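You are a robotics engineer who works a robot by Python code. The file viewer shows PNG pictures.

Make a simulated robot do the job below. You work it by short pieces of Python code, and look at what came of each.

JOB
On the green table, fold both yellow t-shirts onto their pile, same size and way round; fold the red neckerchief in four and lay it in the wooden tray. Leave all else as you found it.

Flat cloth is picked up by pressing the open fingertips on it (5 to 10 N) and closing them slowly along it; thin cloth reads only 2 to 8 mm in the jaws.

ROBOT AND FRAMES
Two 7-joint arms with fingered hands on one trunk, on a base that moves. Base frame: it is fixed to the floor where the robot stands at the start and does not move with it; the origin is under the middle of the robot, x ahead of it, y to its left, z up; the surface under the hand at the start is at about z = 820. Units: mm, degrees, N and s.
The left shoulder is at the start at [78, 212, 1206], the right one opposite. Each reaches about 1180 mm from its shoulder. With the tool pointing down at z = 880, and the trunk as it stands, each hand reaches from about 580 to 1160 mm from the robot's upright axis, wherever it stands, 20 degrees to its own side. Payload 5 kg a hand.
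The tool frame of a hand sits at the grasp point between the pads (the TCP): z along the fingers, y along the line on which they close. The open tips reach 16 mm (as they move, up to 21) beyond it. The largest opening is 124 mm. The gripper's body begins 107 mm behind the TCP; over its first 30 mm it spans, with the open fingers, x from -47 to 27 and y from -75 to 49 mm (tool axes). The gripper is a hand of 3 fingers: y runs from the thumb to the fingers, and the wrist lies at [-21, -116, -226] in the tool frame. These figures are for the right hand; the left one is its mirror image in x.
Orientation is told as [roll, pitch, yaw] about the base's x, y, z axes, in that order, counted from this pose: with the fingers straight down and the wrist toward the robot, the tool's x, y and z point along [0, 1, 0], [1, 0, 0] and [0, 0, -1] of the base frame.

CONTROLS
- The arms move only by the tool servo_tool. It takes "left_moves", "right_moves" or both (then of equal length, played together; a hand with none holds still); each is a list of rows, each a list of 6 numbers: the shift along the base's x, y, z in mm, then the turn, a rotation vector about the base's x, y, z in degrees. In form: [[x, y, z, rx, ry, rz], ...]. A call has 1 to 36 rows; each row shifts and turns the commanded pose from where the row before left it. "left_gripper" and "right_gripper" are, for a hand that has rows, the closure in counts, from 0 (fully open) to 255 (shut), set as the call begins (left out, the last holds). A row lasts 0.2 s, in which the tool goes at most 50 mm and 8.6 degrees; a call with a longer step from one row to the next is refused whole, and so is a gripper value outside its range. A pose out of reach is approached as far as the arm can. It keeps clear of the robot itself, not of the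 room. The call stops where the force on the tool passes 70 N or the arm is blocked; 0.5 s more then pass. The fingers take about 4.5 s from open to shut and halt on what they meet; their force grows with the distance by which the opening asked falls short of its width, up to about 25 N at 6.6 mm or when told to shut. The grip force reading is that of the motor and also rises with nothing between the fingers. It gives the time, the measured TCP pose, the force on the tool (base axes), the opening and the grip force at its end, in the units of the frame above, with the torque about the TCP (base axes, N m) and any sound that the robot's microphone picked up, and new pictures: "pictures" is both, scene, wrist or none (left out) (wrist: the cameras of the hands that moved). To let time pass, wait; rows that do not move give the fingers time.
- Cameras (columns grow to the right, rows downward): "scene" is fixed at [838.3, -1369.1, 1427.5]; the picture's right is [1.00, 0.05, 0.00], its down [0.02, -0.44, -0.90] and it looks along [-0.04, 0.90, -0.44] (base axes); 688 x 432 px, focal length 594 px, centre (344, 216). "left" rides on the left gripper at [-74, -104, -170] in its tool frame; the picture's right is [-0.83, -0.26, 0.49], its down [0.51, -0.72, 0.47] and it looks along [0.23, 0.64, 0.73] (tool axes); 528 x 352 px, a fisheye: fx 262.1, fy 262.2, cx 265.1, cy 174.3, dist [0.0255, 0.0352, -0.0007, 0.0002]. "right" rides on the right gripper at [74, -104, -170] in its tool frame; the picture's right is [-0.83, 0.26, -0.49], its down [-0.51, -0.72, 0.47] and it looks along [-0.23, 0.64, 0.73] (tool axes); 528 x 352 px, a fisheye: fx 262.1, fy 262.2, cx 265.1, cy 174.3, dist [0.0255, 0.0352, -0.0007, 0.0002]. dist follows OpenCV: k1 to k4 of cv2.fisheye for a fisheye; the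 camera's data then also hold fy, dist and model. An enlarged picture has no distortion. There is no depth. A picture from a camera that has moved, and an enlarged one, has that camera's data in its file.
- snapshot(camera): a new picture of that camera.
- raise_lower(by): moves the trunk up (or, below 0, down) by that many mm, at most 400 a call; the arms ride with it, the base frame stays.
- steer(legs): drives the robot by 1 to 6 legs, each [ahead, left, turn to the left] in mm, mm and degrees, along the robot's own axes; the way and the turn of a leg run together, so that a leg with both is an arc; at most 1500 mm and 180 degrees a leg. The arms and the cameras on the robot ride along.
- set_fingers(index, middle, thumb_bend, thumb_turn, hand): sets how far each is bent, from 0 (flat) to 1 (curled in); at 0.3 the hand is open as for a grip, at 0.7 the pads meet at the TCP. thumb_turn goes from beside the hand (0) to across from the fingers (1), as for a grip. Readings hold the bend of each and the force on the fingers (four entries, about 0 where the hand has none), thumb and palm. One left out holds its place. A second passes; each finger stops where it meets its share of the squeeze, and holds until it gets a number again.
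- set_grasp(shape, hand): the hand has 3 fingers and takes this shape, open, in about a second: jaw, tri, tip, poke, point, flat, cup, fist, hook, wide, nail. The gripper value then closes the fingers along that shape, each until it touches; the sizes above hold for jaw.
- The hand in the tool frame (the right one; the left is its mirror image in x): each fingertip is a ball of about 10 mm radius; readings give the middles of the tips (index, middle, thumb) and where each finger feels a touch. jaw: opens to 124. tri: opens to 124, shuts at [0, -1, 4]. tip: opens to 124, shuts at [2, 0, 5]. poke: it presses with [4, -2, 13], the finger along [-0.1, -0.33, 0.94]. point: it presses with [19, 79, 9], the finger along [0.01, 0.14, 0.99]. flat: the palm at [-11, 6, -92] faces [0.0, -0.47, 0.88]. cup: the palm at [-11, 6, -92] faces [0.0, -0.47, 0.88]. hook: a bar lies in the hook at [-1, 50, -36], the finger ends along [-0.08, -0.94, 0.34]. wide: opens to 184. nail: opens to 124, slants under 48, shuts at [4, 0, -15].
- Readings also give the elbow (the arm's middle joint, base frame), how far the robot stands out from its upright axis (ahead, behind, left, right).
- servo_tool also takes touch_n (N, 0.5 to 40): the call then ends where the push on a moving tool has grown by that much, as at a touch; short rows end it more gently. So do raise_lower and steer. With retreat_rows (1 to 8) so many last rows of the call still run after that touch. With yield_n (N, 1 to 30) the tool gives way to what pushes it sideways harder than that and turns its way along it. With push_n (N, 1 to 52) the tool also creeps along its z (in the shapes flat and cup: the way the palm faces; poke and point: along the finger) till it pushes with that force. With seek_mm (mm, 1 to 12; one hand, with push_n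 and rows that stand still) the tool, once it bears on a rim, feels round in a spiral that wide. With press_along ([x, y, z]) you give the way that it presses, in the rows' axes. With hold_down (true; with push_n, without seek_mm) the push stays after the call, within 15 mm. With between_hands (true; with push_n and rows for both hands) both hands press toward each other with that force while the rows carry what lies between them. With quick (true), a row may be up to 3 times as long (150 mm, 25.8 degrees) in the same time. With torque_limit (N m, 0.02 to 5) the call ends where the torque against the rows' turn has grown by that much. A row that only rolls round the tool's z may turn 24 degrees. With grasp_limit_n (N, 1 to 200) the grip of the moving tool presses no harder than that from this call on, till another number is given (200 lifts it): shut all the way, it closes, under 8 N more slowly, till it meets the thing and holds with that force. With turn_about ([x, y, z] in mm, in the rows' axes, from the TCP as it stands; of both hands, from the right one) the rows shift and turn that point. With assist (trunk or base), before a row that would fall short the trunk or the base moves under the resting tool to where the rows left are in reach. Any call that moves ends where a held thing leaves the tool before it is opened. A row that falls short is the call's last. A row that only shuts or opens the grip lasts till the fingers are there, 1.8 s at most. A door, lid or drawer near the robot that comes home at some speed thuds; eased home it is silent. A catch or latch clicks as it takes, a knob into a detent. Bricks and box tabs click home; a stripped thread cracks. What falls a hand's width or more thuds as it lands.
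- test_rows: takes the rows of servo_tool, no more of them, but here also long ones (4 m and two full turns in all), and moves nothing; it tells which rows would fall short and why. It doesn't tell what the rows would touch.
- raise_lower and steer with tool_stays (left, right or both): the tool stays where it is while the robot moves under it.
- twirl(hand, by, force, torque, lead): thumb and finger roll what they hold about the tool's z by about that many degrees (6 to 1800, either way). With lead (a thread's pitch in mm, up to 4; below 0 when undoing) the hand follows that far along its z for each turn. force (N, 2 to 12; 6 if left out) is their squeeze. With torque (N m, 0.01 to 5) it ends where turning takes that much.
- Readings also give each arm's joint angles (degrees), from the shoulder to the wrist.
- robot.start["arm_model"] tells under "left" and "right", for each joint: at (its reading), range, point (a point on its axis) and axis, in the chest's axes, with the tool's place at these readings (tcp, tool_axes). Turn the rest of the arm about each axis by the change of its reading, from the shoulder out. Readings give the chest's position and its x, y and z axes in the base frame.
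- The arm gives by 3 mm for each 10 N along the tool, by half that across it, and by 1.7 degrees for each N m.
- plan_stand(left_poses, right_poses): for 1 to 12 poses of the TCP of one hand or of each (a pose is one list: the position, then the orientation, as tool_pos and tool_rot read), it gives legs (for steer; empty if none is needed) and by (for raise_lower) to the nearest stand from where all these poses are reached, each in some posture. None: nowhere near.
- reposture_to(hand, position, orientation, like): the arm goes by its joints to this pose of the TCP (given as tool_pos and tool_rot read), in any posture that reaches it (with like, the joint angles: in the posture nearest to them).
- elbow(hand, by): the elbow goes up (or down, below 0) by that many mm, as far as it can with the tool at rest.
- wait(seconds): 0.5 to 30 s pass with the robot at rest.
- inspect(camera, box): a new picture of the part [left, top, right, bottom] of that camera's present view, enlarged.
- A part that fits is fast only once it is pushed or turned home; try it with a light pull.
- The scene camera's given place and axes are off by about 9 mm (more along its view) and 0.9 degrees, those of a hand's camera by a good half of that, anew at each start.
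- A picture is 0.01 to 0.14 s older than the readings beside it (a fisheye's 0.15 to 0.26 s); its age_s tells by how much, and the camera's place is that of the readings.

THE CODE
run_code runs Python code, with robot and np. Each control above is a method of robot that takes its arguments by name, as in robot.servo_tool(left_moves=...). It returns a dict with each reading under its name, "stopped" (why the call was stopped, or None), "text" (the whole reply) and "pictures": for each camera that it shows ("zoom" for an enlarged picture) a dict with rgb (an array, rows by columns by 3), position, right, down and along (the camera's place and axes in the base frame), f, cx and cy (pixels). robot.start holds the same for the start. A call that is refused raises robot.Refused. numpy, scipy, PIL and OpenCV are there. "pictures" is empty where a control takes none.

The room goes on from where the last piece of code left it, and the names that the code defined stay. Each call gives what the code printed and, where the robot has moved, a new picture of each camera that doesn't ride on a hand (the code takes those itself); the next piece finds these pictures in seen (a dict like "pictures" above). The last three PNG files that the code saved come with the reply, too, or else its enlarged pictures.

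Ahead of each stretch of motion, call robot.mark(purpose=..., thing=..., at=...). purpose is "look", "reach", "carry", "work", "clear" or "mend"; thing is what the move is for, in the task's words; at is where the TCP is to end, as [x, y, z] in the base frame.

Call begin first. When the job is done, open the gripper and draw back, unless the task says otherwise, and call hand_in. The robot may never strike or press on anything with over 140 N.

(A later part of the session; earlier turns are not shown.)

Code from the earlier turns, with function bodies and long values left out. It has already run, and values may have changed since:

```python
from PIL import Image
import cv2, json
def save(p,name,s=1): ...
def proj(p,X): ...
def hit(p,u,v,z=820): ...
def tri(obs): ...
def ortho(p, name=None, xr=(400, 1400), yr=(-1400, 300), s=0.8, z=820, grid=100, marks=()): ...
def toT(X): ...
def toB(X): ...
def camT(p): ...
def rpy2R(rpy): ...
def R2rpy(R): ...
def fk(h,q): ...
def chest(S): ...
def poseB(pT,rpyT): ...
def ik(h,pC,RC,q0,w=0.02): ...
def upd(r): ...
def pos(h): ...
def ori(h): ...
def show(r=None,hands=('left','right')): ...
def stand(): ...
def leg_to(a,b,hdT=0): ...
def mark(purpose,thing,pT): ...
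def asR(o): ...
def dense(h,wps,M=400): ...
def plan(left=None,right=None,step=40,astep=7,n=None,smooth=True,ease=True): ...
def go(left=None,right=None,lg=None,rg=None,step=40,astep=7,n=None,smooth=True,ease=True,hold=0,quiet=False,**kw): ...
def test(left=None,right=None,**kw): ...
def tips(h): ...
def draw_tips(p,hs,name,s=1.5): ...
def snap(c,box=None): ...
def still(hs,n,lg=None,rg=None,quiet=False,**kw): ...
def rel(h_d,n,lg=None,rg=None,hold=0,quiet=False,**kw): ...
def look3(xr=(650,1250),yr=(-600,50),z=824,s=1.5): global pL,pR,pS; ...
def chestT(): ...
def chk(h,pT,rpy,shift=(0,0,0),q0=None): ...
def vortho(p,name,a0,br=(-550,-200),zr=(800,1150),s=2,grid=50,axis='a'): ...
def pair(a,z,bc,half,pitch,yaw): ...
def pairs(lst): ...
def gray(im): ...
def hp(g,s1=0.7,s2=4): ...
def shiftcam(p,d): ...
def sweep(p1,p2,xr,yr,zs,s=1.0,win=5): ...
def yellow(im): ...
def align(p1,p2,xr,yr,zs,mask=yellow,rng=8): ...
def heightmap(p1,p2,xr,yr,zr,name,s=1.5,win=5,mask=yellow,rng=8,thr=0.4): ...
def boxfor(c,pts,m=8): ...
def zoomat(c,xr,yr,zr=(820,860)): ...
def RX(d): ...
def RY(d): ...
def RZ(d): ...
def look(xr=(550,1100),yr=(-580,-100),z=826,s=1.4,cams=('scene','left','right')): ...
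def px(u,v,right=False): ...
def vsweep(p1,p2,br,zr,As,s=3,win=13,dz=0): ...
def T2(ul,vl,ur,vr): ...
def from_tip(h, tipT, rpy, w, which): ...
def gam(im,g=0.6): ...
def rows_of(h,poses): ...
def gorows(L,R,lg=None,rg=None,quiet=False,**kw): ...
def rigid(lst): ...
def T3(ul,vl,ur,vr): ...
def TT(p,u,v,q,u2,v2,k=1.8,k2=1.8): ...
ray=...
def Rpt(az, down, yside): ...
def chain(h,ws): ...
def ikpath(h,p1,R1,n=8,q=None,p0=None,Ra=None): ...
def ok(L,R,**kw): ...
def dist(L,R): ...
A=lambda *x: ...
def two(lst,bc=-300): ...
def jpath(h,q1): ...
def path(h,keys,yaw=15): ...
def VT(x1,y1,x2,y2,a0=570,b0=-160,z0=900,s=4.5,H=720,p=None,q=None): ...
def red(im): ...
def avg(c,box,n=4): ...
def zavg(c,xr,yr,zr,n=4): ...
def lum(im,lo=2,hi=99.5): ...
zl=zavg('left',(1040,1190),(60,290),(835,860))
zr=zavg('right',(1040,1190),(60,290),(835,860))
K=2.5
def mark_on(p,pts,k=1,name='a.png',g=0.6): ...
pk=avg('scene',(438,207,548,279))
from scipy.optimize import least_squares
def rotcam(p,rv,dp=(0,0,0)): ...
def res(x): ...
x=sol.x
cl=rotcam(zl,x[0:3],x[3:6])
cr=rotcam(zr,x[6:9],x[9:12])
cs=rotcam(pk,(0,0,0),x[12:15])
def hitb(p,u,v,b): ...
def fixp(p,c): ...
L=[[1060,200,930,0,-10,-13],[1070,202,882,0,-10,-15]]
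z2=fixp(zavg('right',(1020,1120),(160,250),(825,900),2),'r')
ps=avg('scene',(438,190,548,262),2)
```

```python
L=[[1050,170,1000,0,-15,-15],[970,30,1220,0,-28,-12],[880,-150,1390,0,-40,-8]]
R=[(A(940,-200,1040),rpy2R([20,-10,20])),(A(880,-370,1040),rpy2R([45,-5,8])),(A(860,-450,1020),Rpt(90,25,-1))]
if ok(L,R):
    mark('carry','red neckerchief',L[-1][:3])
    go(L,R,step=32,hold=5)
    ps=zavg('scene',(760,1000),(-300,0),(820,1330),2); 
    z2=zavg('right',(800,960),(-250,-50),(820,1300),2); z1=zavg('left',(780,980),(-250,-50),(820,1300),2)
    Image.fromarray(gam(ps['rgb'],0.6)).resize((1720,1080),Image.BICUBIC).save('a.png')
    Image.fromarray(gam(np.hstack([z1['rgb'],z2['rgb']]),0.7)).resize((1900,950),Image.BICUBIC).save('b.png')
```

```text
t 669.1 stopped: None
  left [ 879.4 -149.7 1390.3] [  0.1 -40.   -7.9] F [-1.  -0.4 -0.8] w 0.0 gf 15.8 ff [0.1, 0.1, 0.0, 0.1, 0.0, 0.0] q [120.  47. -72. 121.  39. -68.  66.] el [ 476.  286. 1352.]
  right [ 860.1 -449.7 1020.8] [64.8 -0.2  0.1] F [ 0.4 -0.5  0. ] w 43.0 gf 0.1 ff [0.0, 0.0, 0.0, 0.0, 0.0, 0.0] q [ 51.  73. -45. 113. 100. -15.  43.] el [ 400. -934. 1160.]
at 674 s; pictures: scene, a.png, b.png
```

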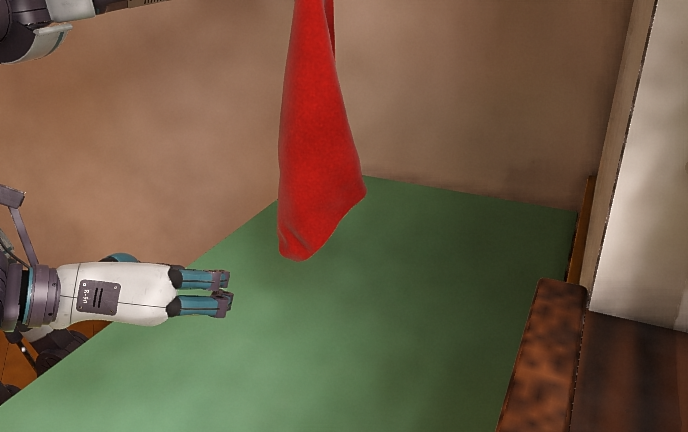

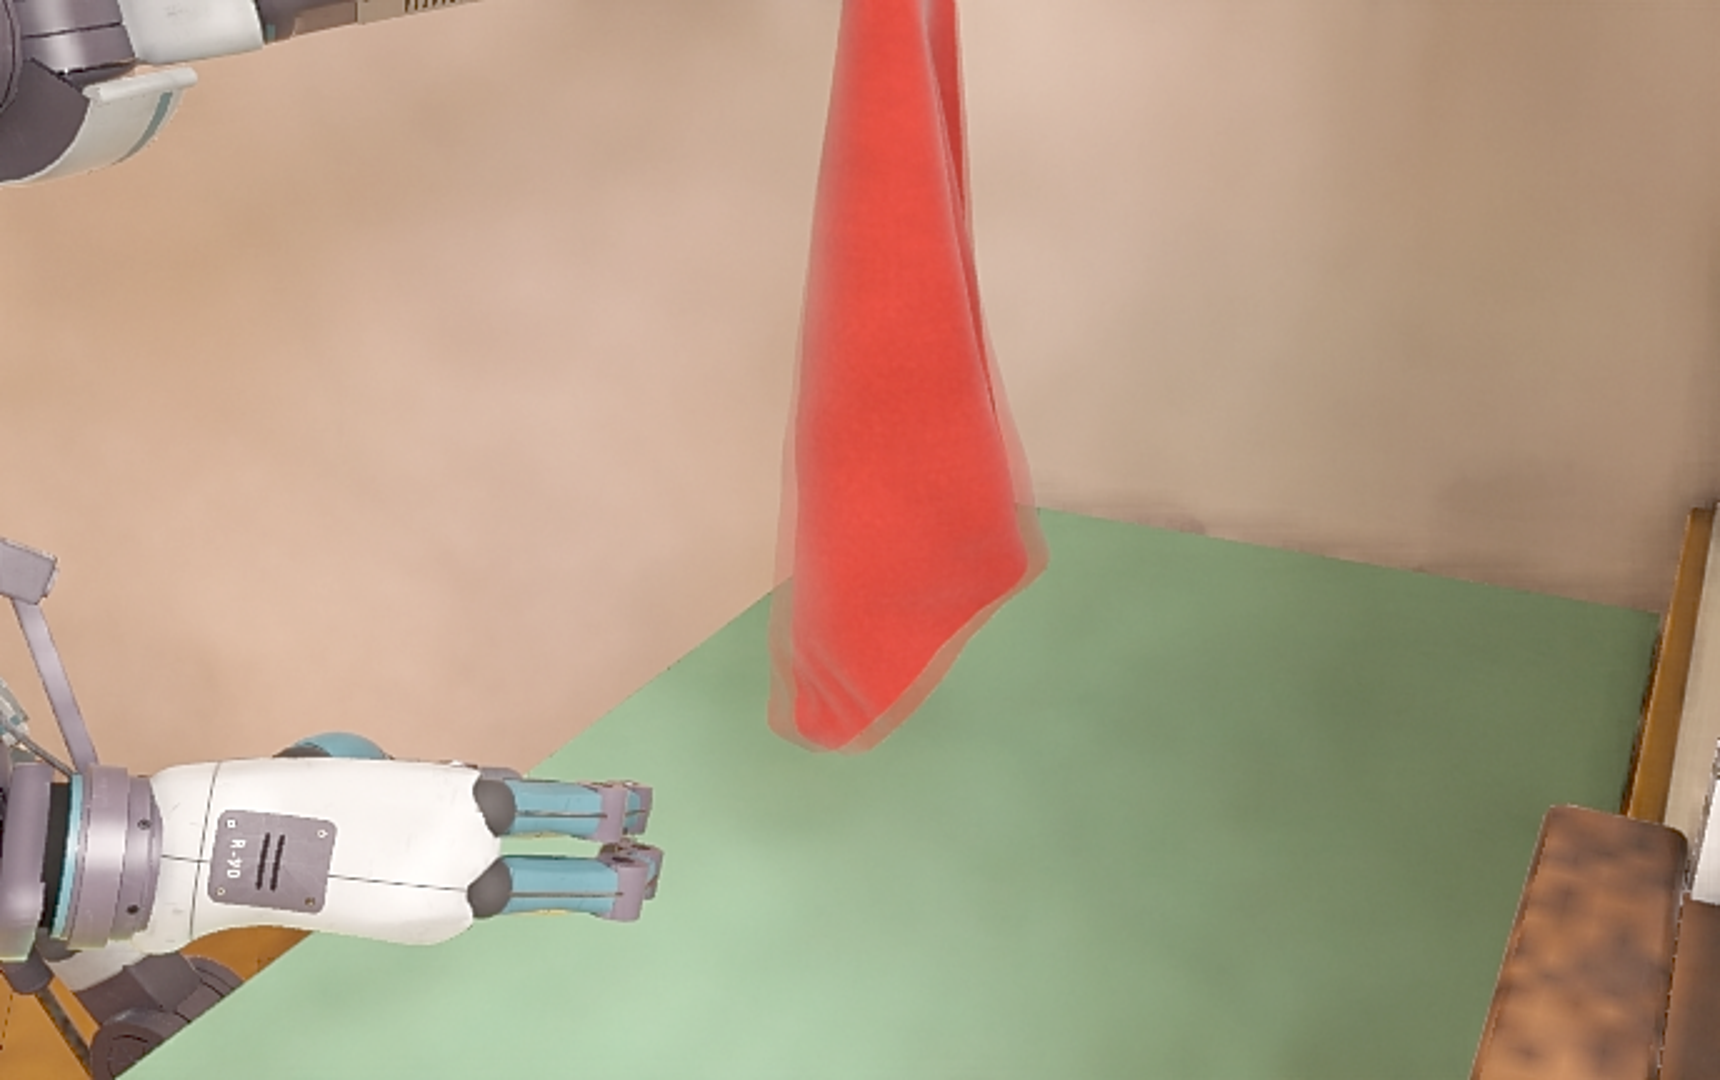

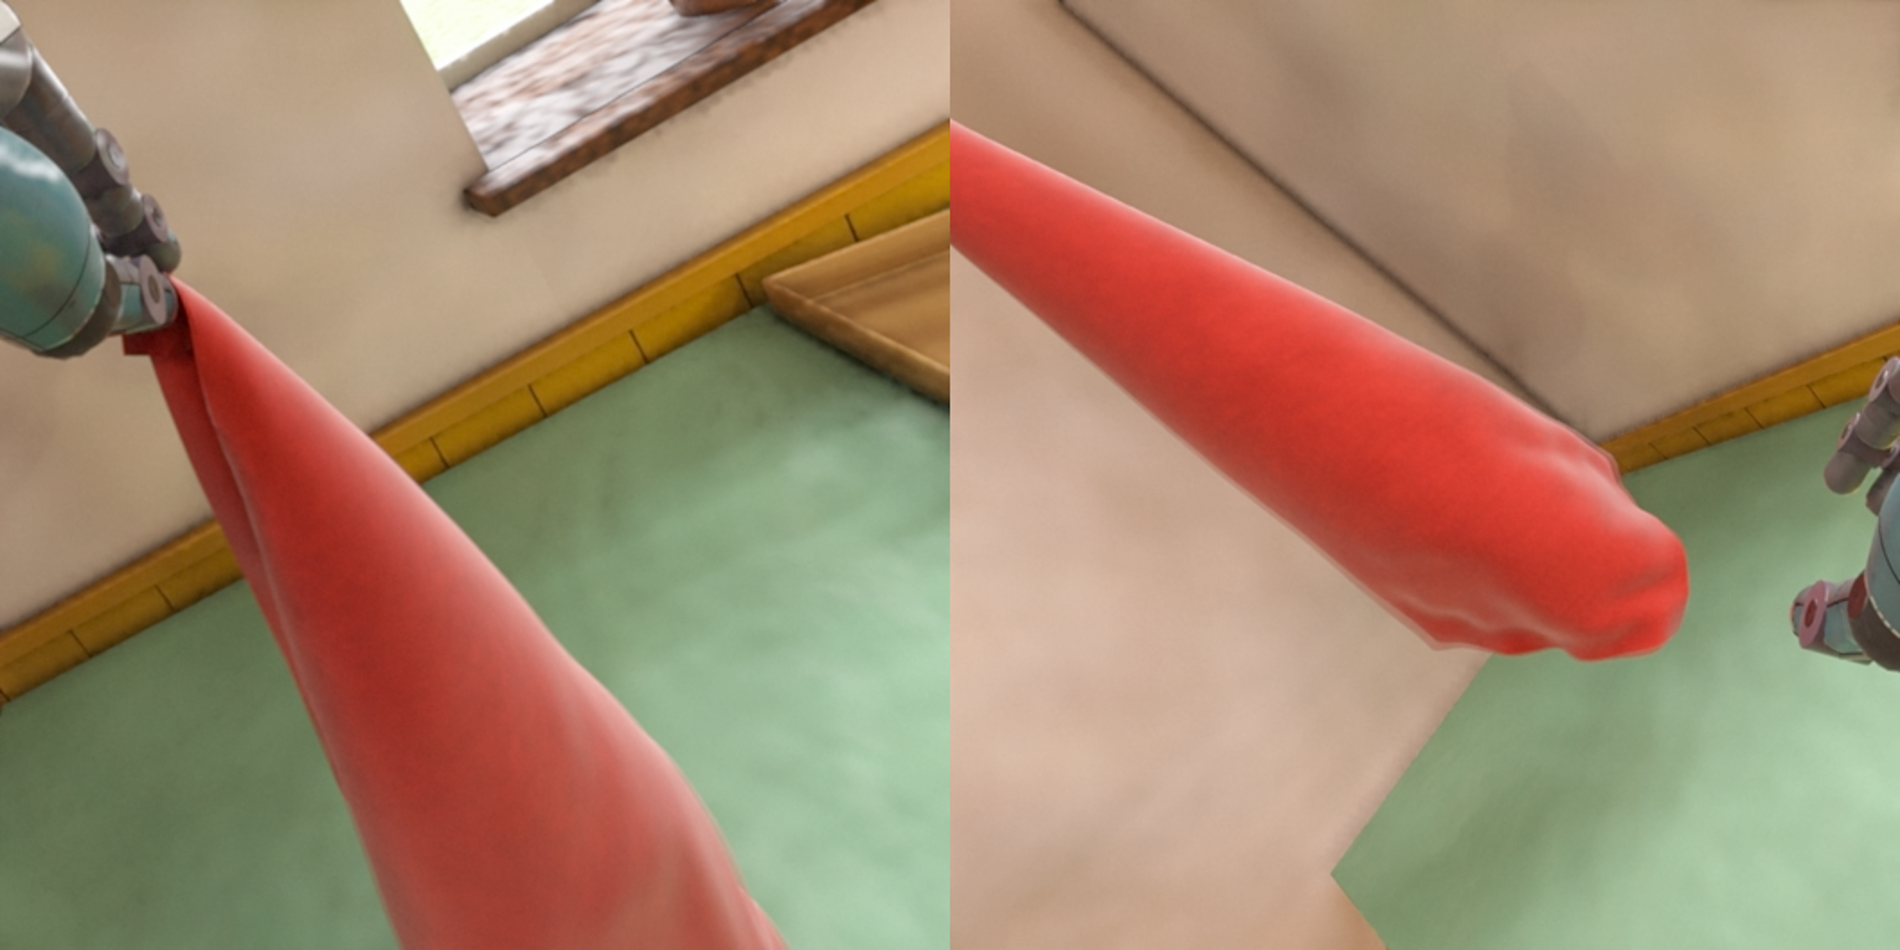

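```python
r=upd(robot.wait(seconds=2))
ps=snap('scene',(230,0,430,290)); z2=snap('right'); z1=snap('left')
Image.fromarray(gam(ps['rgb'],0.8)).resize((ps['rgb'].shape[1]*2,ps['rgb'].shape[0]*2),Image.BICUBIC).save('a.png')
Image.fromarray(gam(np.hstack([z1['rgb'],z2['rgb']]),0.8)).resize((1900,633),Image.BICUBIC).save('b.png')
p0=snap('scene')
for uv in [(297,260),(366,193),(280,245)]:
    print(uv,hitb(p0,*uv,-150).round())
```

```text
(297, 260) [ 836. -150.  886.]
(366, 193) [ 967. -150. 1042.]
(280, 245) [ 802. -150.  909.]
at 677 s; pictures: scene, a.png, b.png
```

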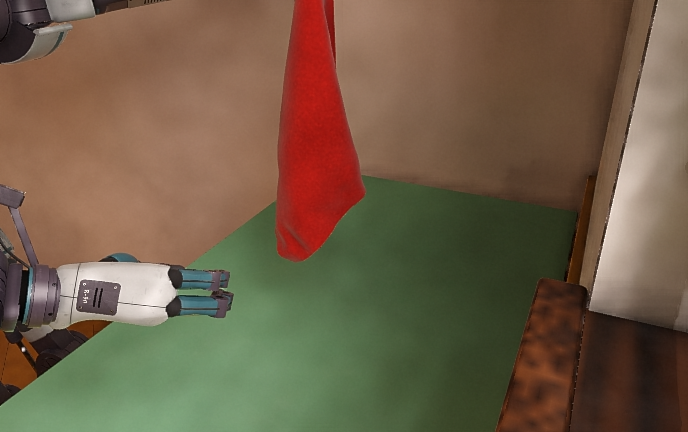

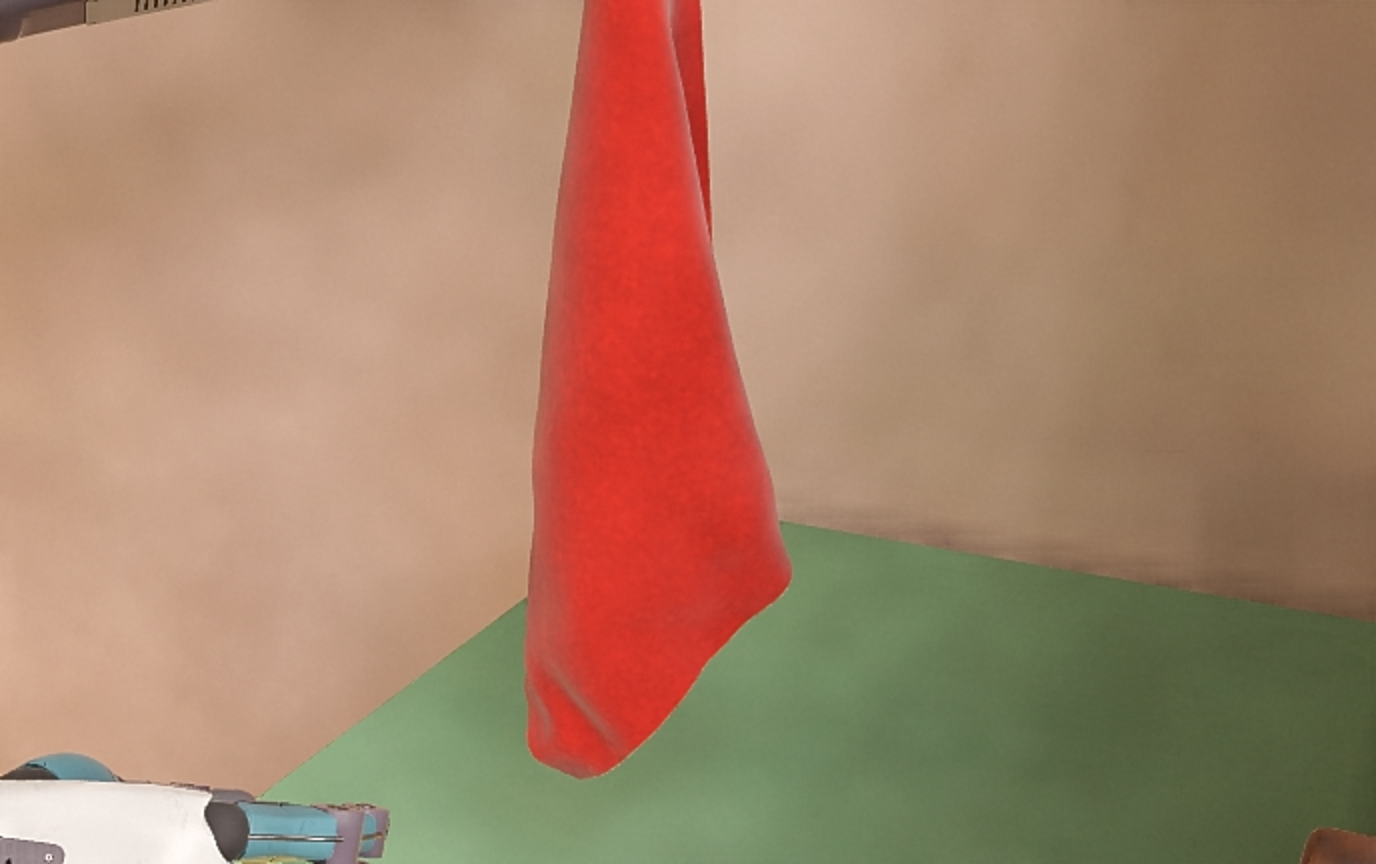

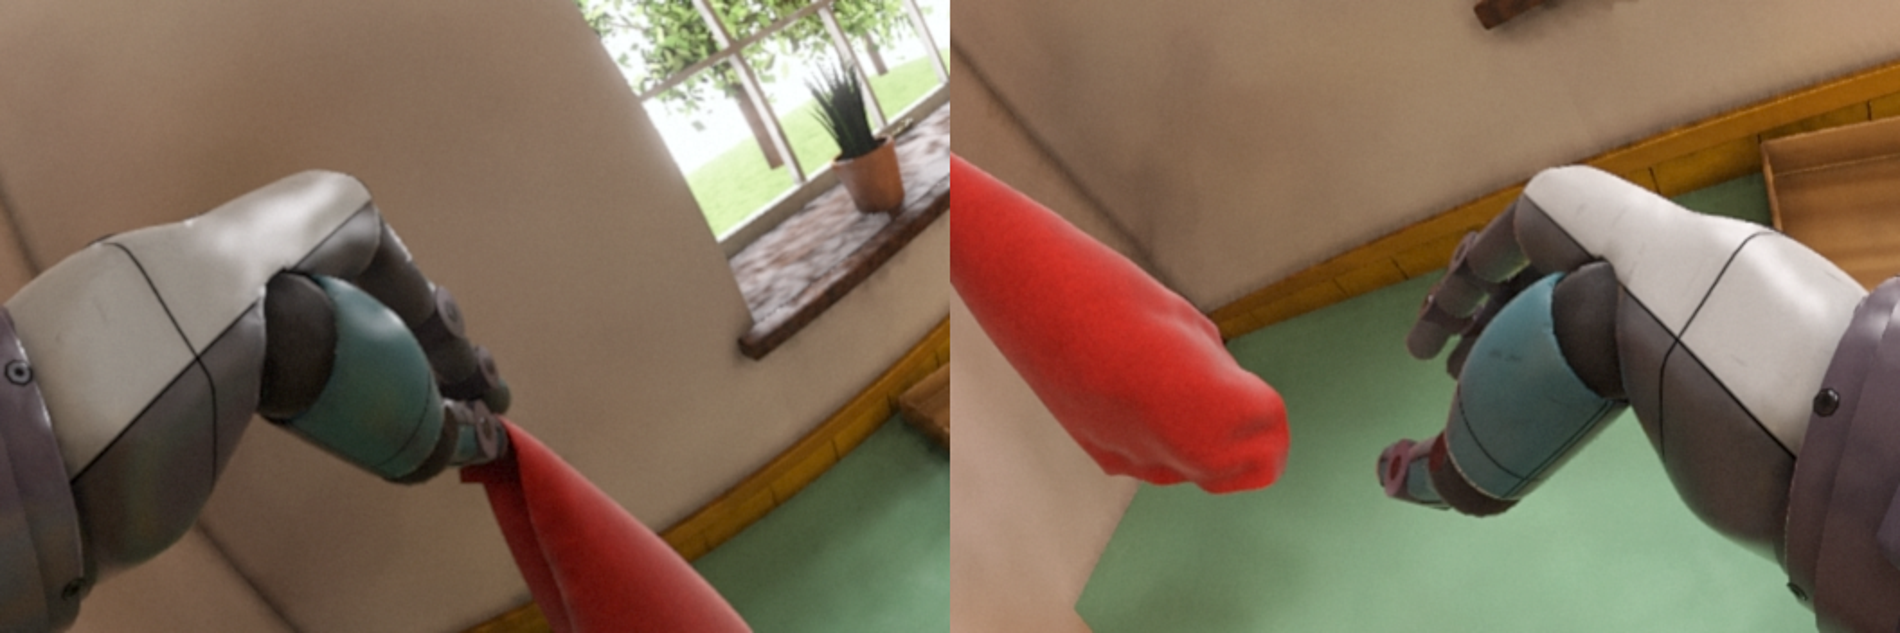

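```python
for yaw in (-100,-120,-140,-160):
  for p in (-20,0,15):
    L=[[830,-150,1390,0,(p-40)/2,yaw/2],[790,-150,1390,0,p,yaw]]
    rows=plan(L,None); t_=robot.test_rows(**rows)['text'].split('\n')[0]
    print(yaw,p,t_[:150])
for yaw in (40,70,100):
  for p in (-20,0):
    L=[[880,-150,1390,0,(p-40)/2,yaw/2],[880,-150,1390,0,p,yaw]]
    rows=plan(L,None); t_=robot.test_rows(**rows)['text'].split('\n')[0]
    print(yaw,p,t_[:150])
print([(k,np.round(v['range'])) if isinstance(v,dict) and 'range' in v else k for k,v in (robot.start['arm_model']['left'].items() if isinstance(robot.start['arm_model']['left'],dict) else enumerate(robot.start['arm_model']['left']))])
print(robot.start['arm_model']['left'])
```

```text
-100 -20 every row is in reach
-100 0 every row is in reach
-100 15 every row is in reach
-120 -20 every row is in reach
-120 0 every row is in reach
-120 15 every row is in reach
-140 -20 every row is in reach
-140 0 every row is in reach
-140 15 every row is in reach
-160 -20 left hand would fall short: row 24, 25 (row 24: joint 5, 6 at its end (1 is at the shoulder); short by 2.0 mm and 6.0 degrees; no clear posture reache
-160 0 every row is in reach
-160 15 every row is in reach
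40 -20 every row is in reach
40 0 every row is in reach
70 -20 every row is in reach
70 0 every row is in reach
100 -20 every row is in reach
100 0 every row is in reach
['at', 'range', 'point', 'axis', 'slides', 'tcp', 'tool_axes']
{'at': [58.51, 9.09, -15.19, 124.2, 7.47, -113.93, 19.17], 'range': [[-66.0, 170.0], [-23.0, 147.0], [-147.0, 147.0], [2.0, 144.0], [-164.0, 164.0], [-115.0, 115.0], [-172.0, 172.0]], 'point': [[20.0, 127.9, 0.0], [20.0, 211.7, 0.0], [140.8, 234.4, -74.0], [442.2, 278.0, -218.0], [474.2, 234.7, -82.5], [466.0, 143.7, 203.6], [516.4, 143.5, 181.5]], 'axis': [[0.0, -1.0, 0.0], [0.5223, 0.0, 0.8528], [-0.8421, -0.1579, 0.5158], [-0.0069, -0.9529, -0.3031], [0.0273, 0.3028, -0.9527], [-0.1367, -0.9429, -0.3036], [-0.9162, 0.0038, 0.4008]], 'slides': [False, False, False, False, False, False, False], 'tcp': [677.4, 121.6, 63.8], 'tool_axes': [[0.0054, 1.0, 0.0029], [0.8714, -0.0061, 0.4905], [0.4905, -0.0001, -0.8714]]}
at 677 s; pictures: scene
```

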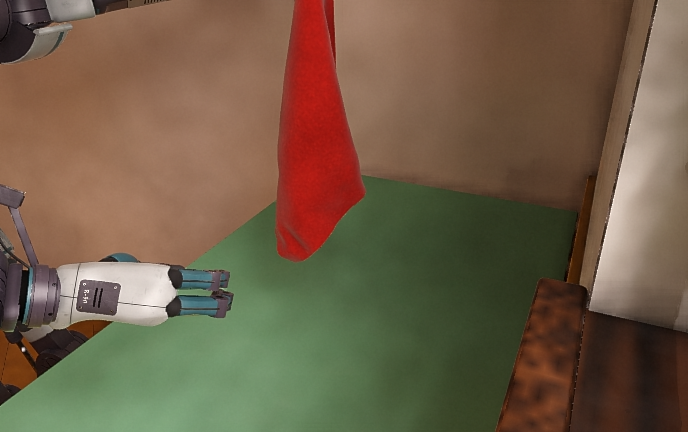

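```python
L=[[850,-150,1395,0,-22,-75],[820,-150,1400,0,-5,-148]]
if ok(L,None):
    mark('work','red neckerchief',L[-1][:3])
    go(L,None,step=20,astep=6.5,hold=6)
    ps=snap('scene',(180,0,400,290)); z2=snap('right'); z1=snap('left')
    Image.fromarray(gam(ps['rgb'],0.8)).resize((ps['rgb'].shape[1]*2,ps['rgb'].shape[0]*2),Image.BICUBIC).save('a.png')
    Image.fromarray(gam(np.hstack([z1['rgb'],z2['rgb']]),0.8)).resize((1900,633),Image.BICUBIC).save('b.png')
```

```text
t 683.2 stopped: None
  left [ 820.3 -149.4 1400.4] [   0.2   -5.  -147.9] F [-0.3 -0.4 -0.1] w 0.0 gf 16.3 ff [0.1, 0.0, 0.0, 0.1, 0.0, 0.0] q [ 144.   19. -109.   60.  160. -115. -106.] el [ 554.   93. 1528.]
at 685 s; pictures: scene, a.png, b.png
```

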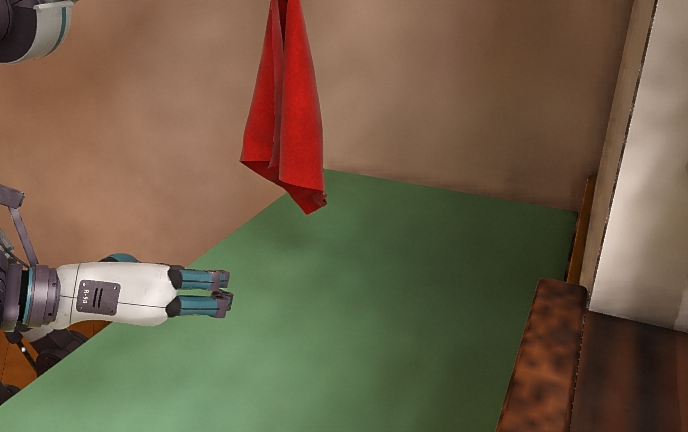

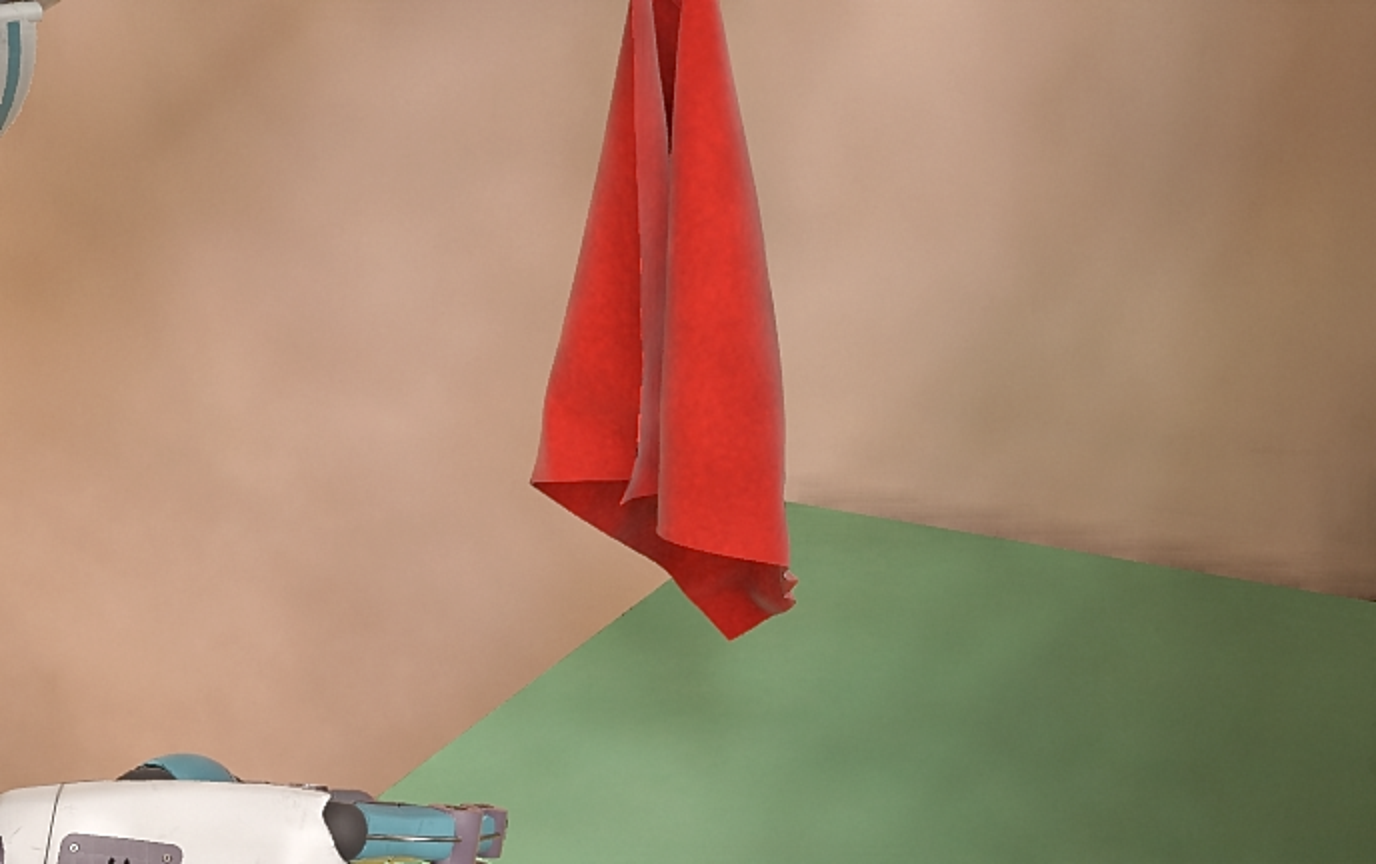

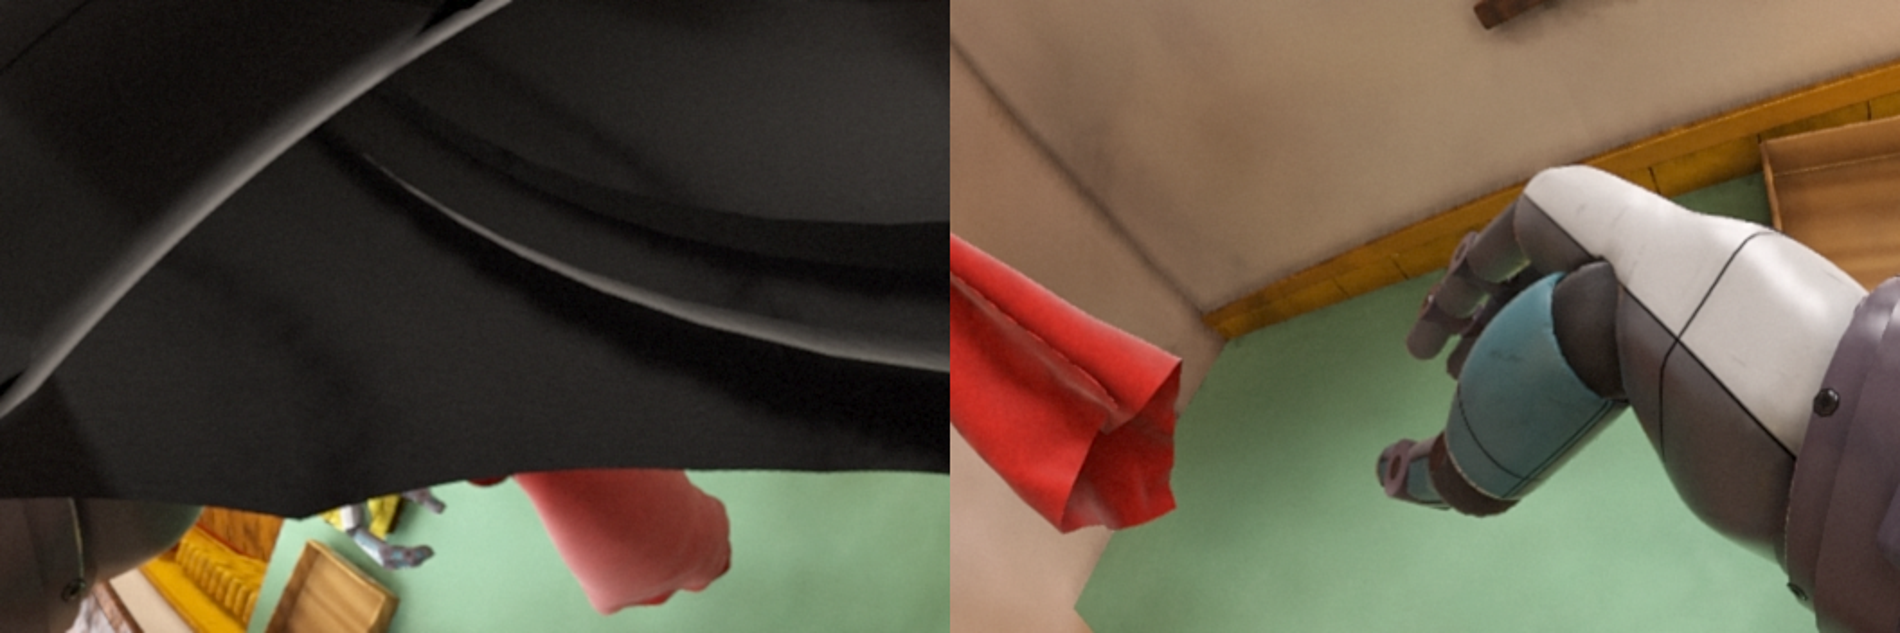

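```python
ps=snap('scene',(228,128,338,220)); z2=snap('right',(0,130,160,310))
Image.fromarray(gam(ps['rgb'],0.75)).resize((ps['rgb'].shape[1]*2,ps['rgb'].shape[0]*2),Image.BICUBIC).save('a.png')
Image.fromarray(gam(z2['rgb'],0.8)).resize((z2['rgb'].shape[1]*2,z2['rgb'].shape[0]*2),Image.BICUBIC).save('b.png')
print(ps['rgb'].shape,z2['rgb'].shape,z2['position'])
```

```text
(432, 688, 3) (528, 528, 3) [ 753.58741822 -576.36851827 1152.65714   ]
at 685 s; pictures: a.png, b.png
```

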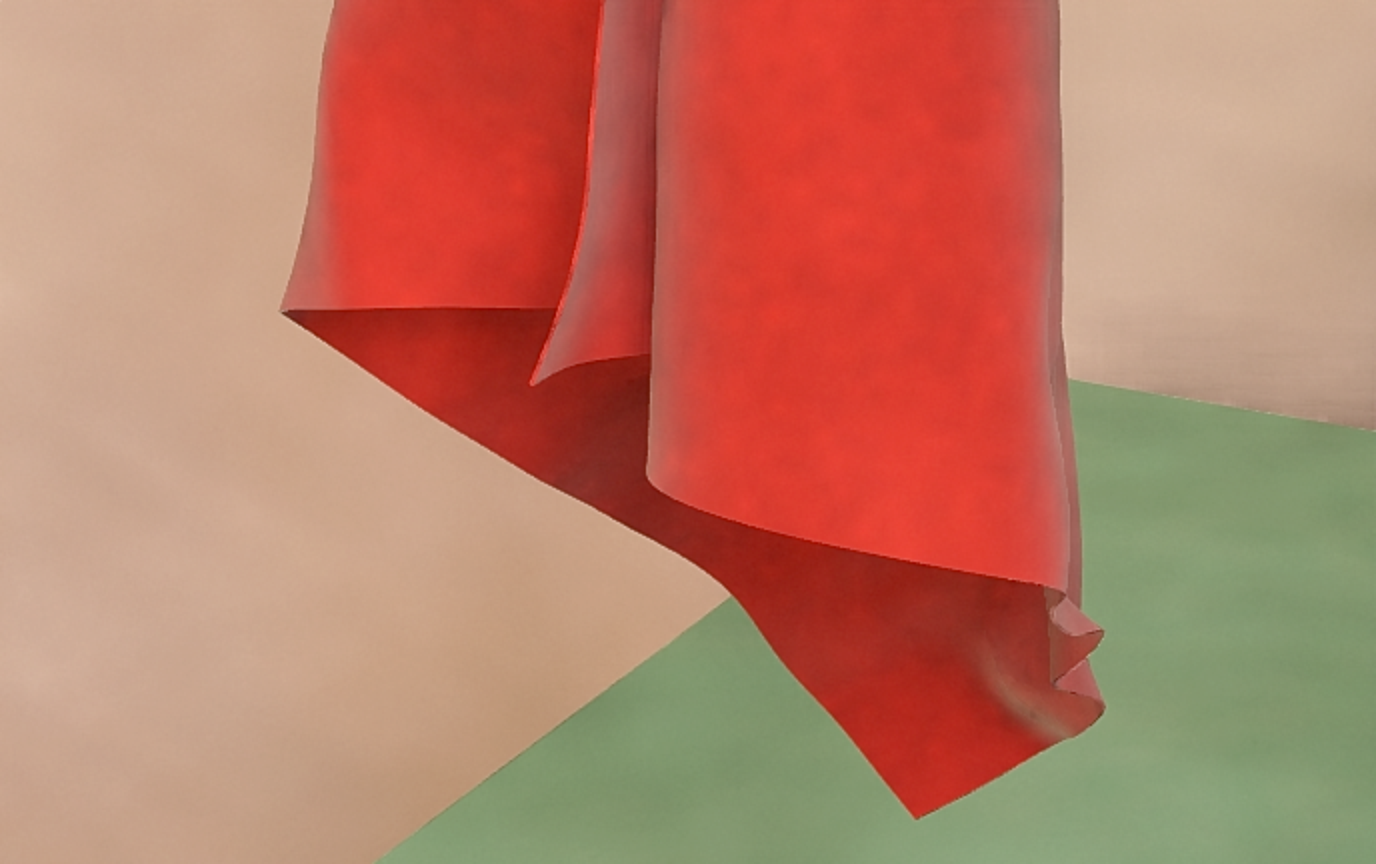

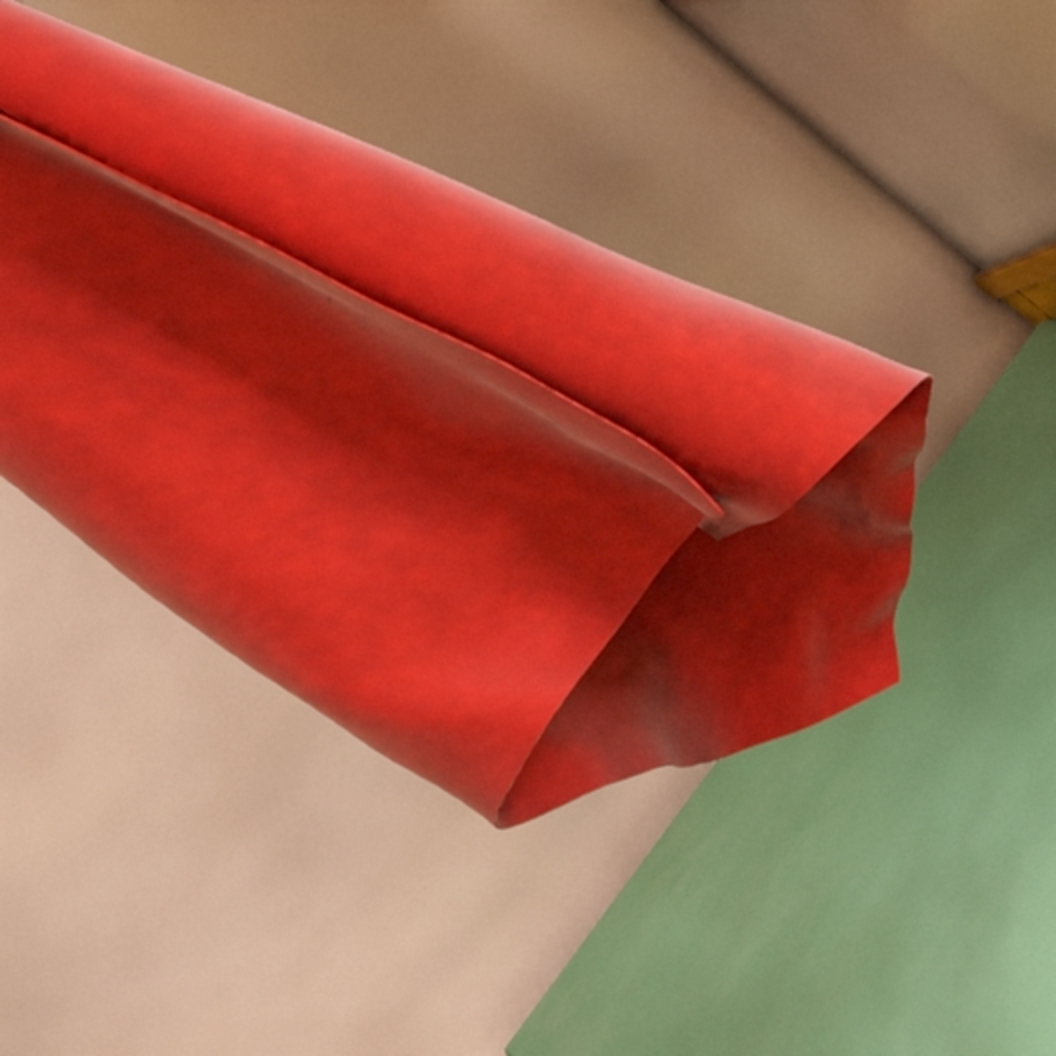

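```python
psc=rotcam(ps,(0,0,0),x[12:15])
for nme,v in dict(corner=(532,383,723,514),lfold=(283,313,503,826),low=(917,818,898,682),rfold=(1060,588,931,378),rpl=(650,478,718,539)).items():
    print(nme,*TT(psc,v[0],v[1],z2,v[2],v[3],2,2))
def curve_match(p,c1,q,c2,k=2,k2=2):
    c2=np.array(c2,float); tt_=np.linspace(0,len(c2)-1,200); C=np.c_[np.interp(tt_,np.arange(len(c2)),c2[:,0]),np.interp(tt_,np.arange(len(c2)),c2[:,1])]
    for u in c1:
        best=min(((tri([(p,u[0]/k,u[1]/k),(q,v[0]/k2,v[1]/k2)]),tuple(v.round())) for v in C),key=lambda o:o[0][1][0]); print(u,best[0][0].round(),best[0][1][0],[int(i) for i in best[1]])
print('edge up'); curve_match(psc,[(550,330),(570,275),(585,200),(595,100),(602,5)],z2,[(723,514),(680,468),(630,432),(540,384),(400,315),(250,236),(100,160)])
print('left hem'); curve_match(psc,[(350,309),(430,307),(500,308),(555,308)],z2,[(503,826),(520,780),(560,705),(610,635),(660,570),(700,525)])
print('right hem'); curve_match(psc,[(700,510),(800,540),(900,560),(1000,577)],z2,[(718,539),(770,520),(800,498),(860,440),(931,378)])
```

```text
corner [ 821. -210. 1079.] [4.7, 4.7]
lfold [ 731. -152. 1056.] [5.3, 5.3]
low [820. -79. 940.] [3.4, 3.4]
rfold [ 905. -182. 1046.] [4.4, 4.4]
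rpl [ 823. -178. 1059.] [4.2, 4.2]
edge up
(550, 330) [ 827. -214. 1096.] 0.1 [674, 464]
(570, 275) [ 829. -210. 1104.] 0.0 [647, 444]
(585, 200) [ 831. -206. 1116.] 0.1 [606, 419]
(595, 100) [ 831. -202. 1132.] 0.0 [549, 389]
(602, 5) [ 831. -198. 1148.] 0.1 [491, 360]
left hem
(350, 309) [ 740. -144. 1057.] 4.0 [517, 789]
(430, 307) [ 741. -119. 1050.] 2.6 [518, 784]
(500, 308) [ 742.  -96. 1044.] 1.1 [519, 783]
(555, 308) [ 740.  -74. 1037.] 0.0 [517, 789]
right hem
(700, 510) [ 838. -186. 1054.] 0.0 [785, 509]
(800, 540) [ 855. -182. 1050.] 0.0 [825, 474]
(900, 560) [ 871. -175. 1047.] 0.0 [854, 446]
(1000, 577) [ 885. -165. 1042.] 0.1 [875, 427]
at 685 s; pictures: none, as the robot has not moved
```

```python
def fit2(p,q,obs,k=2,k2=2):
    def rs(y):
        P=rotcam(p,(0,0,0),y[0:3]); Q=rotcam(q,y[3:6],y[6:9]); out=[]
        for v in obs:
            O=[(P,v[0]/k,v[1]/k),(Q,v[2]/k2,v[3]/k2)]; X,_=tri(O)
            for c,u,w in O: out+=list(np.cross(X-c['position'],ray(c,u,w))/0.8)
        return np.r_[out,y[0:3]/4,y[3:6]/0.5,y[6:9]/3]
    y=least_squares(rs,np.zeros(9)).x; print('fit',y.round(1))
    return rotcam(p,(0,0,0),y[0:3]),rotcam(q,y[3:6],y[6:9])
OB=dict(corner=(532,383,723,514),lfold=(283,313,503,826),low=(917,818,898,682),rfold=(1060,588,931,378),rpl=(650,478,718,539))
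P_,Q_=fit2(psc,z2,list(OB.values()))
for nme,v in OB.items(): print(nme,*TT(P_,v[0],v[1],Q_,v[2],v[3],2,2))
print('edge up'); curve_match(P_,[(550,330),(570,275),(585,200),(595,100),(602,5)],Q_,[(723,514),(680,468),(630,432),(540,384),(400,315),(250,236),(100,160)])
print('flap hem'); curve_match(P_,[(560,369),(600,360),(645,354)],Q_,[(723,514),(708,523),(700,527),(670,560)])
print('left hem'); curve_match(P_,[(350,309),(430,307),(500,308),(555,308)],Q_,[(503,826),(520,780),(560,705),(610,635),(660,570),(700,525)])
print('right hem'); curve_match(P_,[(700,510),(800,540),(900,560),(1000,577)],Q_,[(718,539),(770,520),(800,498),(860,440),(931,378)])
zz=snap('right',(75,190,125,240)); Image.fromarray(gam(zz['rgb'],0.8)).resize((900,900),Image.BICUBIC).save('b.png')
```

```text
fit [-4.1 -0.8 -3.8  0.3  0.3 -0.4  2.3  0.4  2.1]
corner [ 824. -222. 1083.] [2.2, 2.2]
lfold [ 737. -167. 1062.] [2.6, 2.6]
low [823. -93. 947.] [0.0, 0.0]
rfold [ 906. -193. 1050.] [1.9, 1.9]
rpl [ 826. -191. 1064.] [6.5, 6.5]
edge up
(550, 330) [ 829. -224. 1096.] 0.1 [687, 475]
(570, 275) [ 831. -220. 1105.] 0.0 [661, 454]
(585, 200) [ 833. -217. 1117.] 0.1 [623, 428]
(595, 100) [ 834. -213. 1133.] 0.1 [563, 396]
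(602, 5) [ 834. -210. 1148.] 0.2 [508, 368]
flap hem
(560, 369) [ 817. -202. 1079.] 0.0 [686, 542]
(600, 360) [ 818. -191. 1077.] 0.0 [684, 545]
(645, 354) [ 821. -181. 1075.] 0.0 [687, 542]
left hem
(350, 309) [ 748. -162. 1064.] 1.3 [519, 783]
(430, 307) [ 745. -132. 1055.] 0.0 [515, 792]
(500, 308) [ 774. -154. 1067.] 0.0 [572, 688]
(555, 308) [ 783. -150. 1067.] 0.0 [592, 660]
right hem
(700, 510) [ 847. -210. 1062.] 0.0 [813, 486]
(800, 540) [ 865. -208. 1059.] 0.0 [854, 446]
(900, 560) [ 880. -200. 1054.] 0.0 [880, 423]
(1000, 577) [ 893. -189. 1050.] 0.1 [900, 405]
at 685 s; pictures: b.png
```

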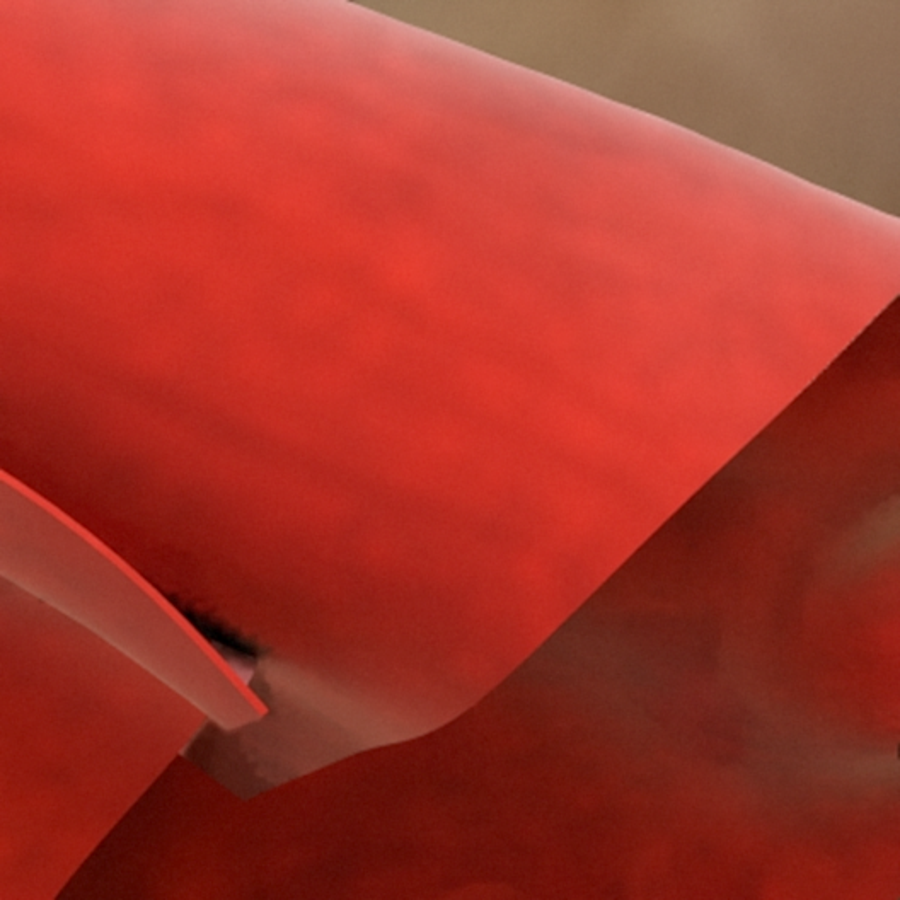

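```python
Rg=Rpt(85,-10,-1)
R=[(A(830,-340,1060),Rpt(87,5,-1)),(A(816,-256,1085),Rg)]
if ok(None,R):
    mark('reach','red neckerchief',[820,-210,1093])
    go(None,R,rg=188,step=25,hold=1)
    print(tips('right'))
    ps=snap('scene',(215,110,335,220)); z2=zoomat('right',(780,880),(-270,-170),(1050,1140))
    tp=list(tips('right'))
    mark_on(rotcam(ps,(0,0,0),x[12:15]),tp,2,'a.png',0.75); mark_on(z2,tp,2,'b.png',0.8)
```

```text
t 687.9 stopped: None
  right [ 815.6 -256.1 1085.5] [ 1.002e+02  1.000e-01 -5.100e+00] F [ 0.7 -0.8 -0.1] w 33.3 gf 0.1 ff [0.0, 0.1, 0.0, 0.0, 0.0, 0.1] q [ 31.  34. -23. 120.  50. -12.  85.] el [ 365. -747.  900.]
[[ 840.9 -255.3 1094.5]
 [ 842.3 -252.1 1069.6]
 [ 789.3 -251.4 1086. ]]
at 688 s; pictures: scene, a.png, b.png
```

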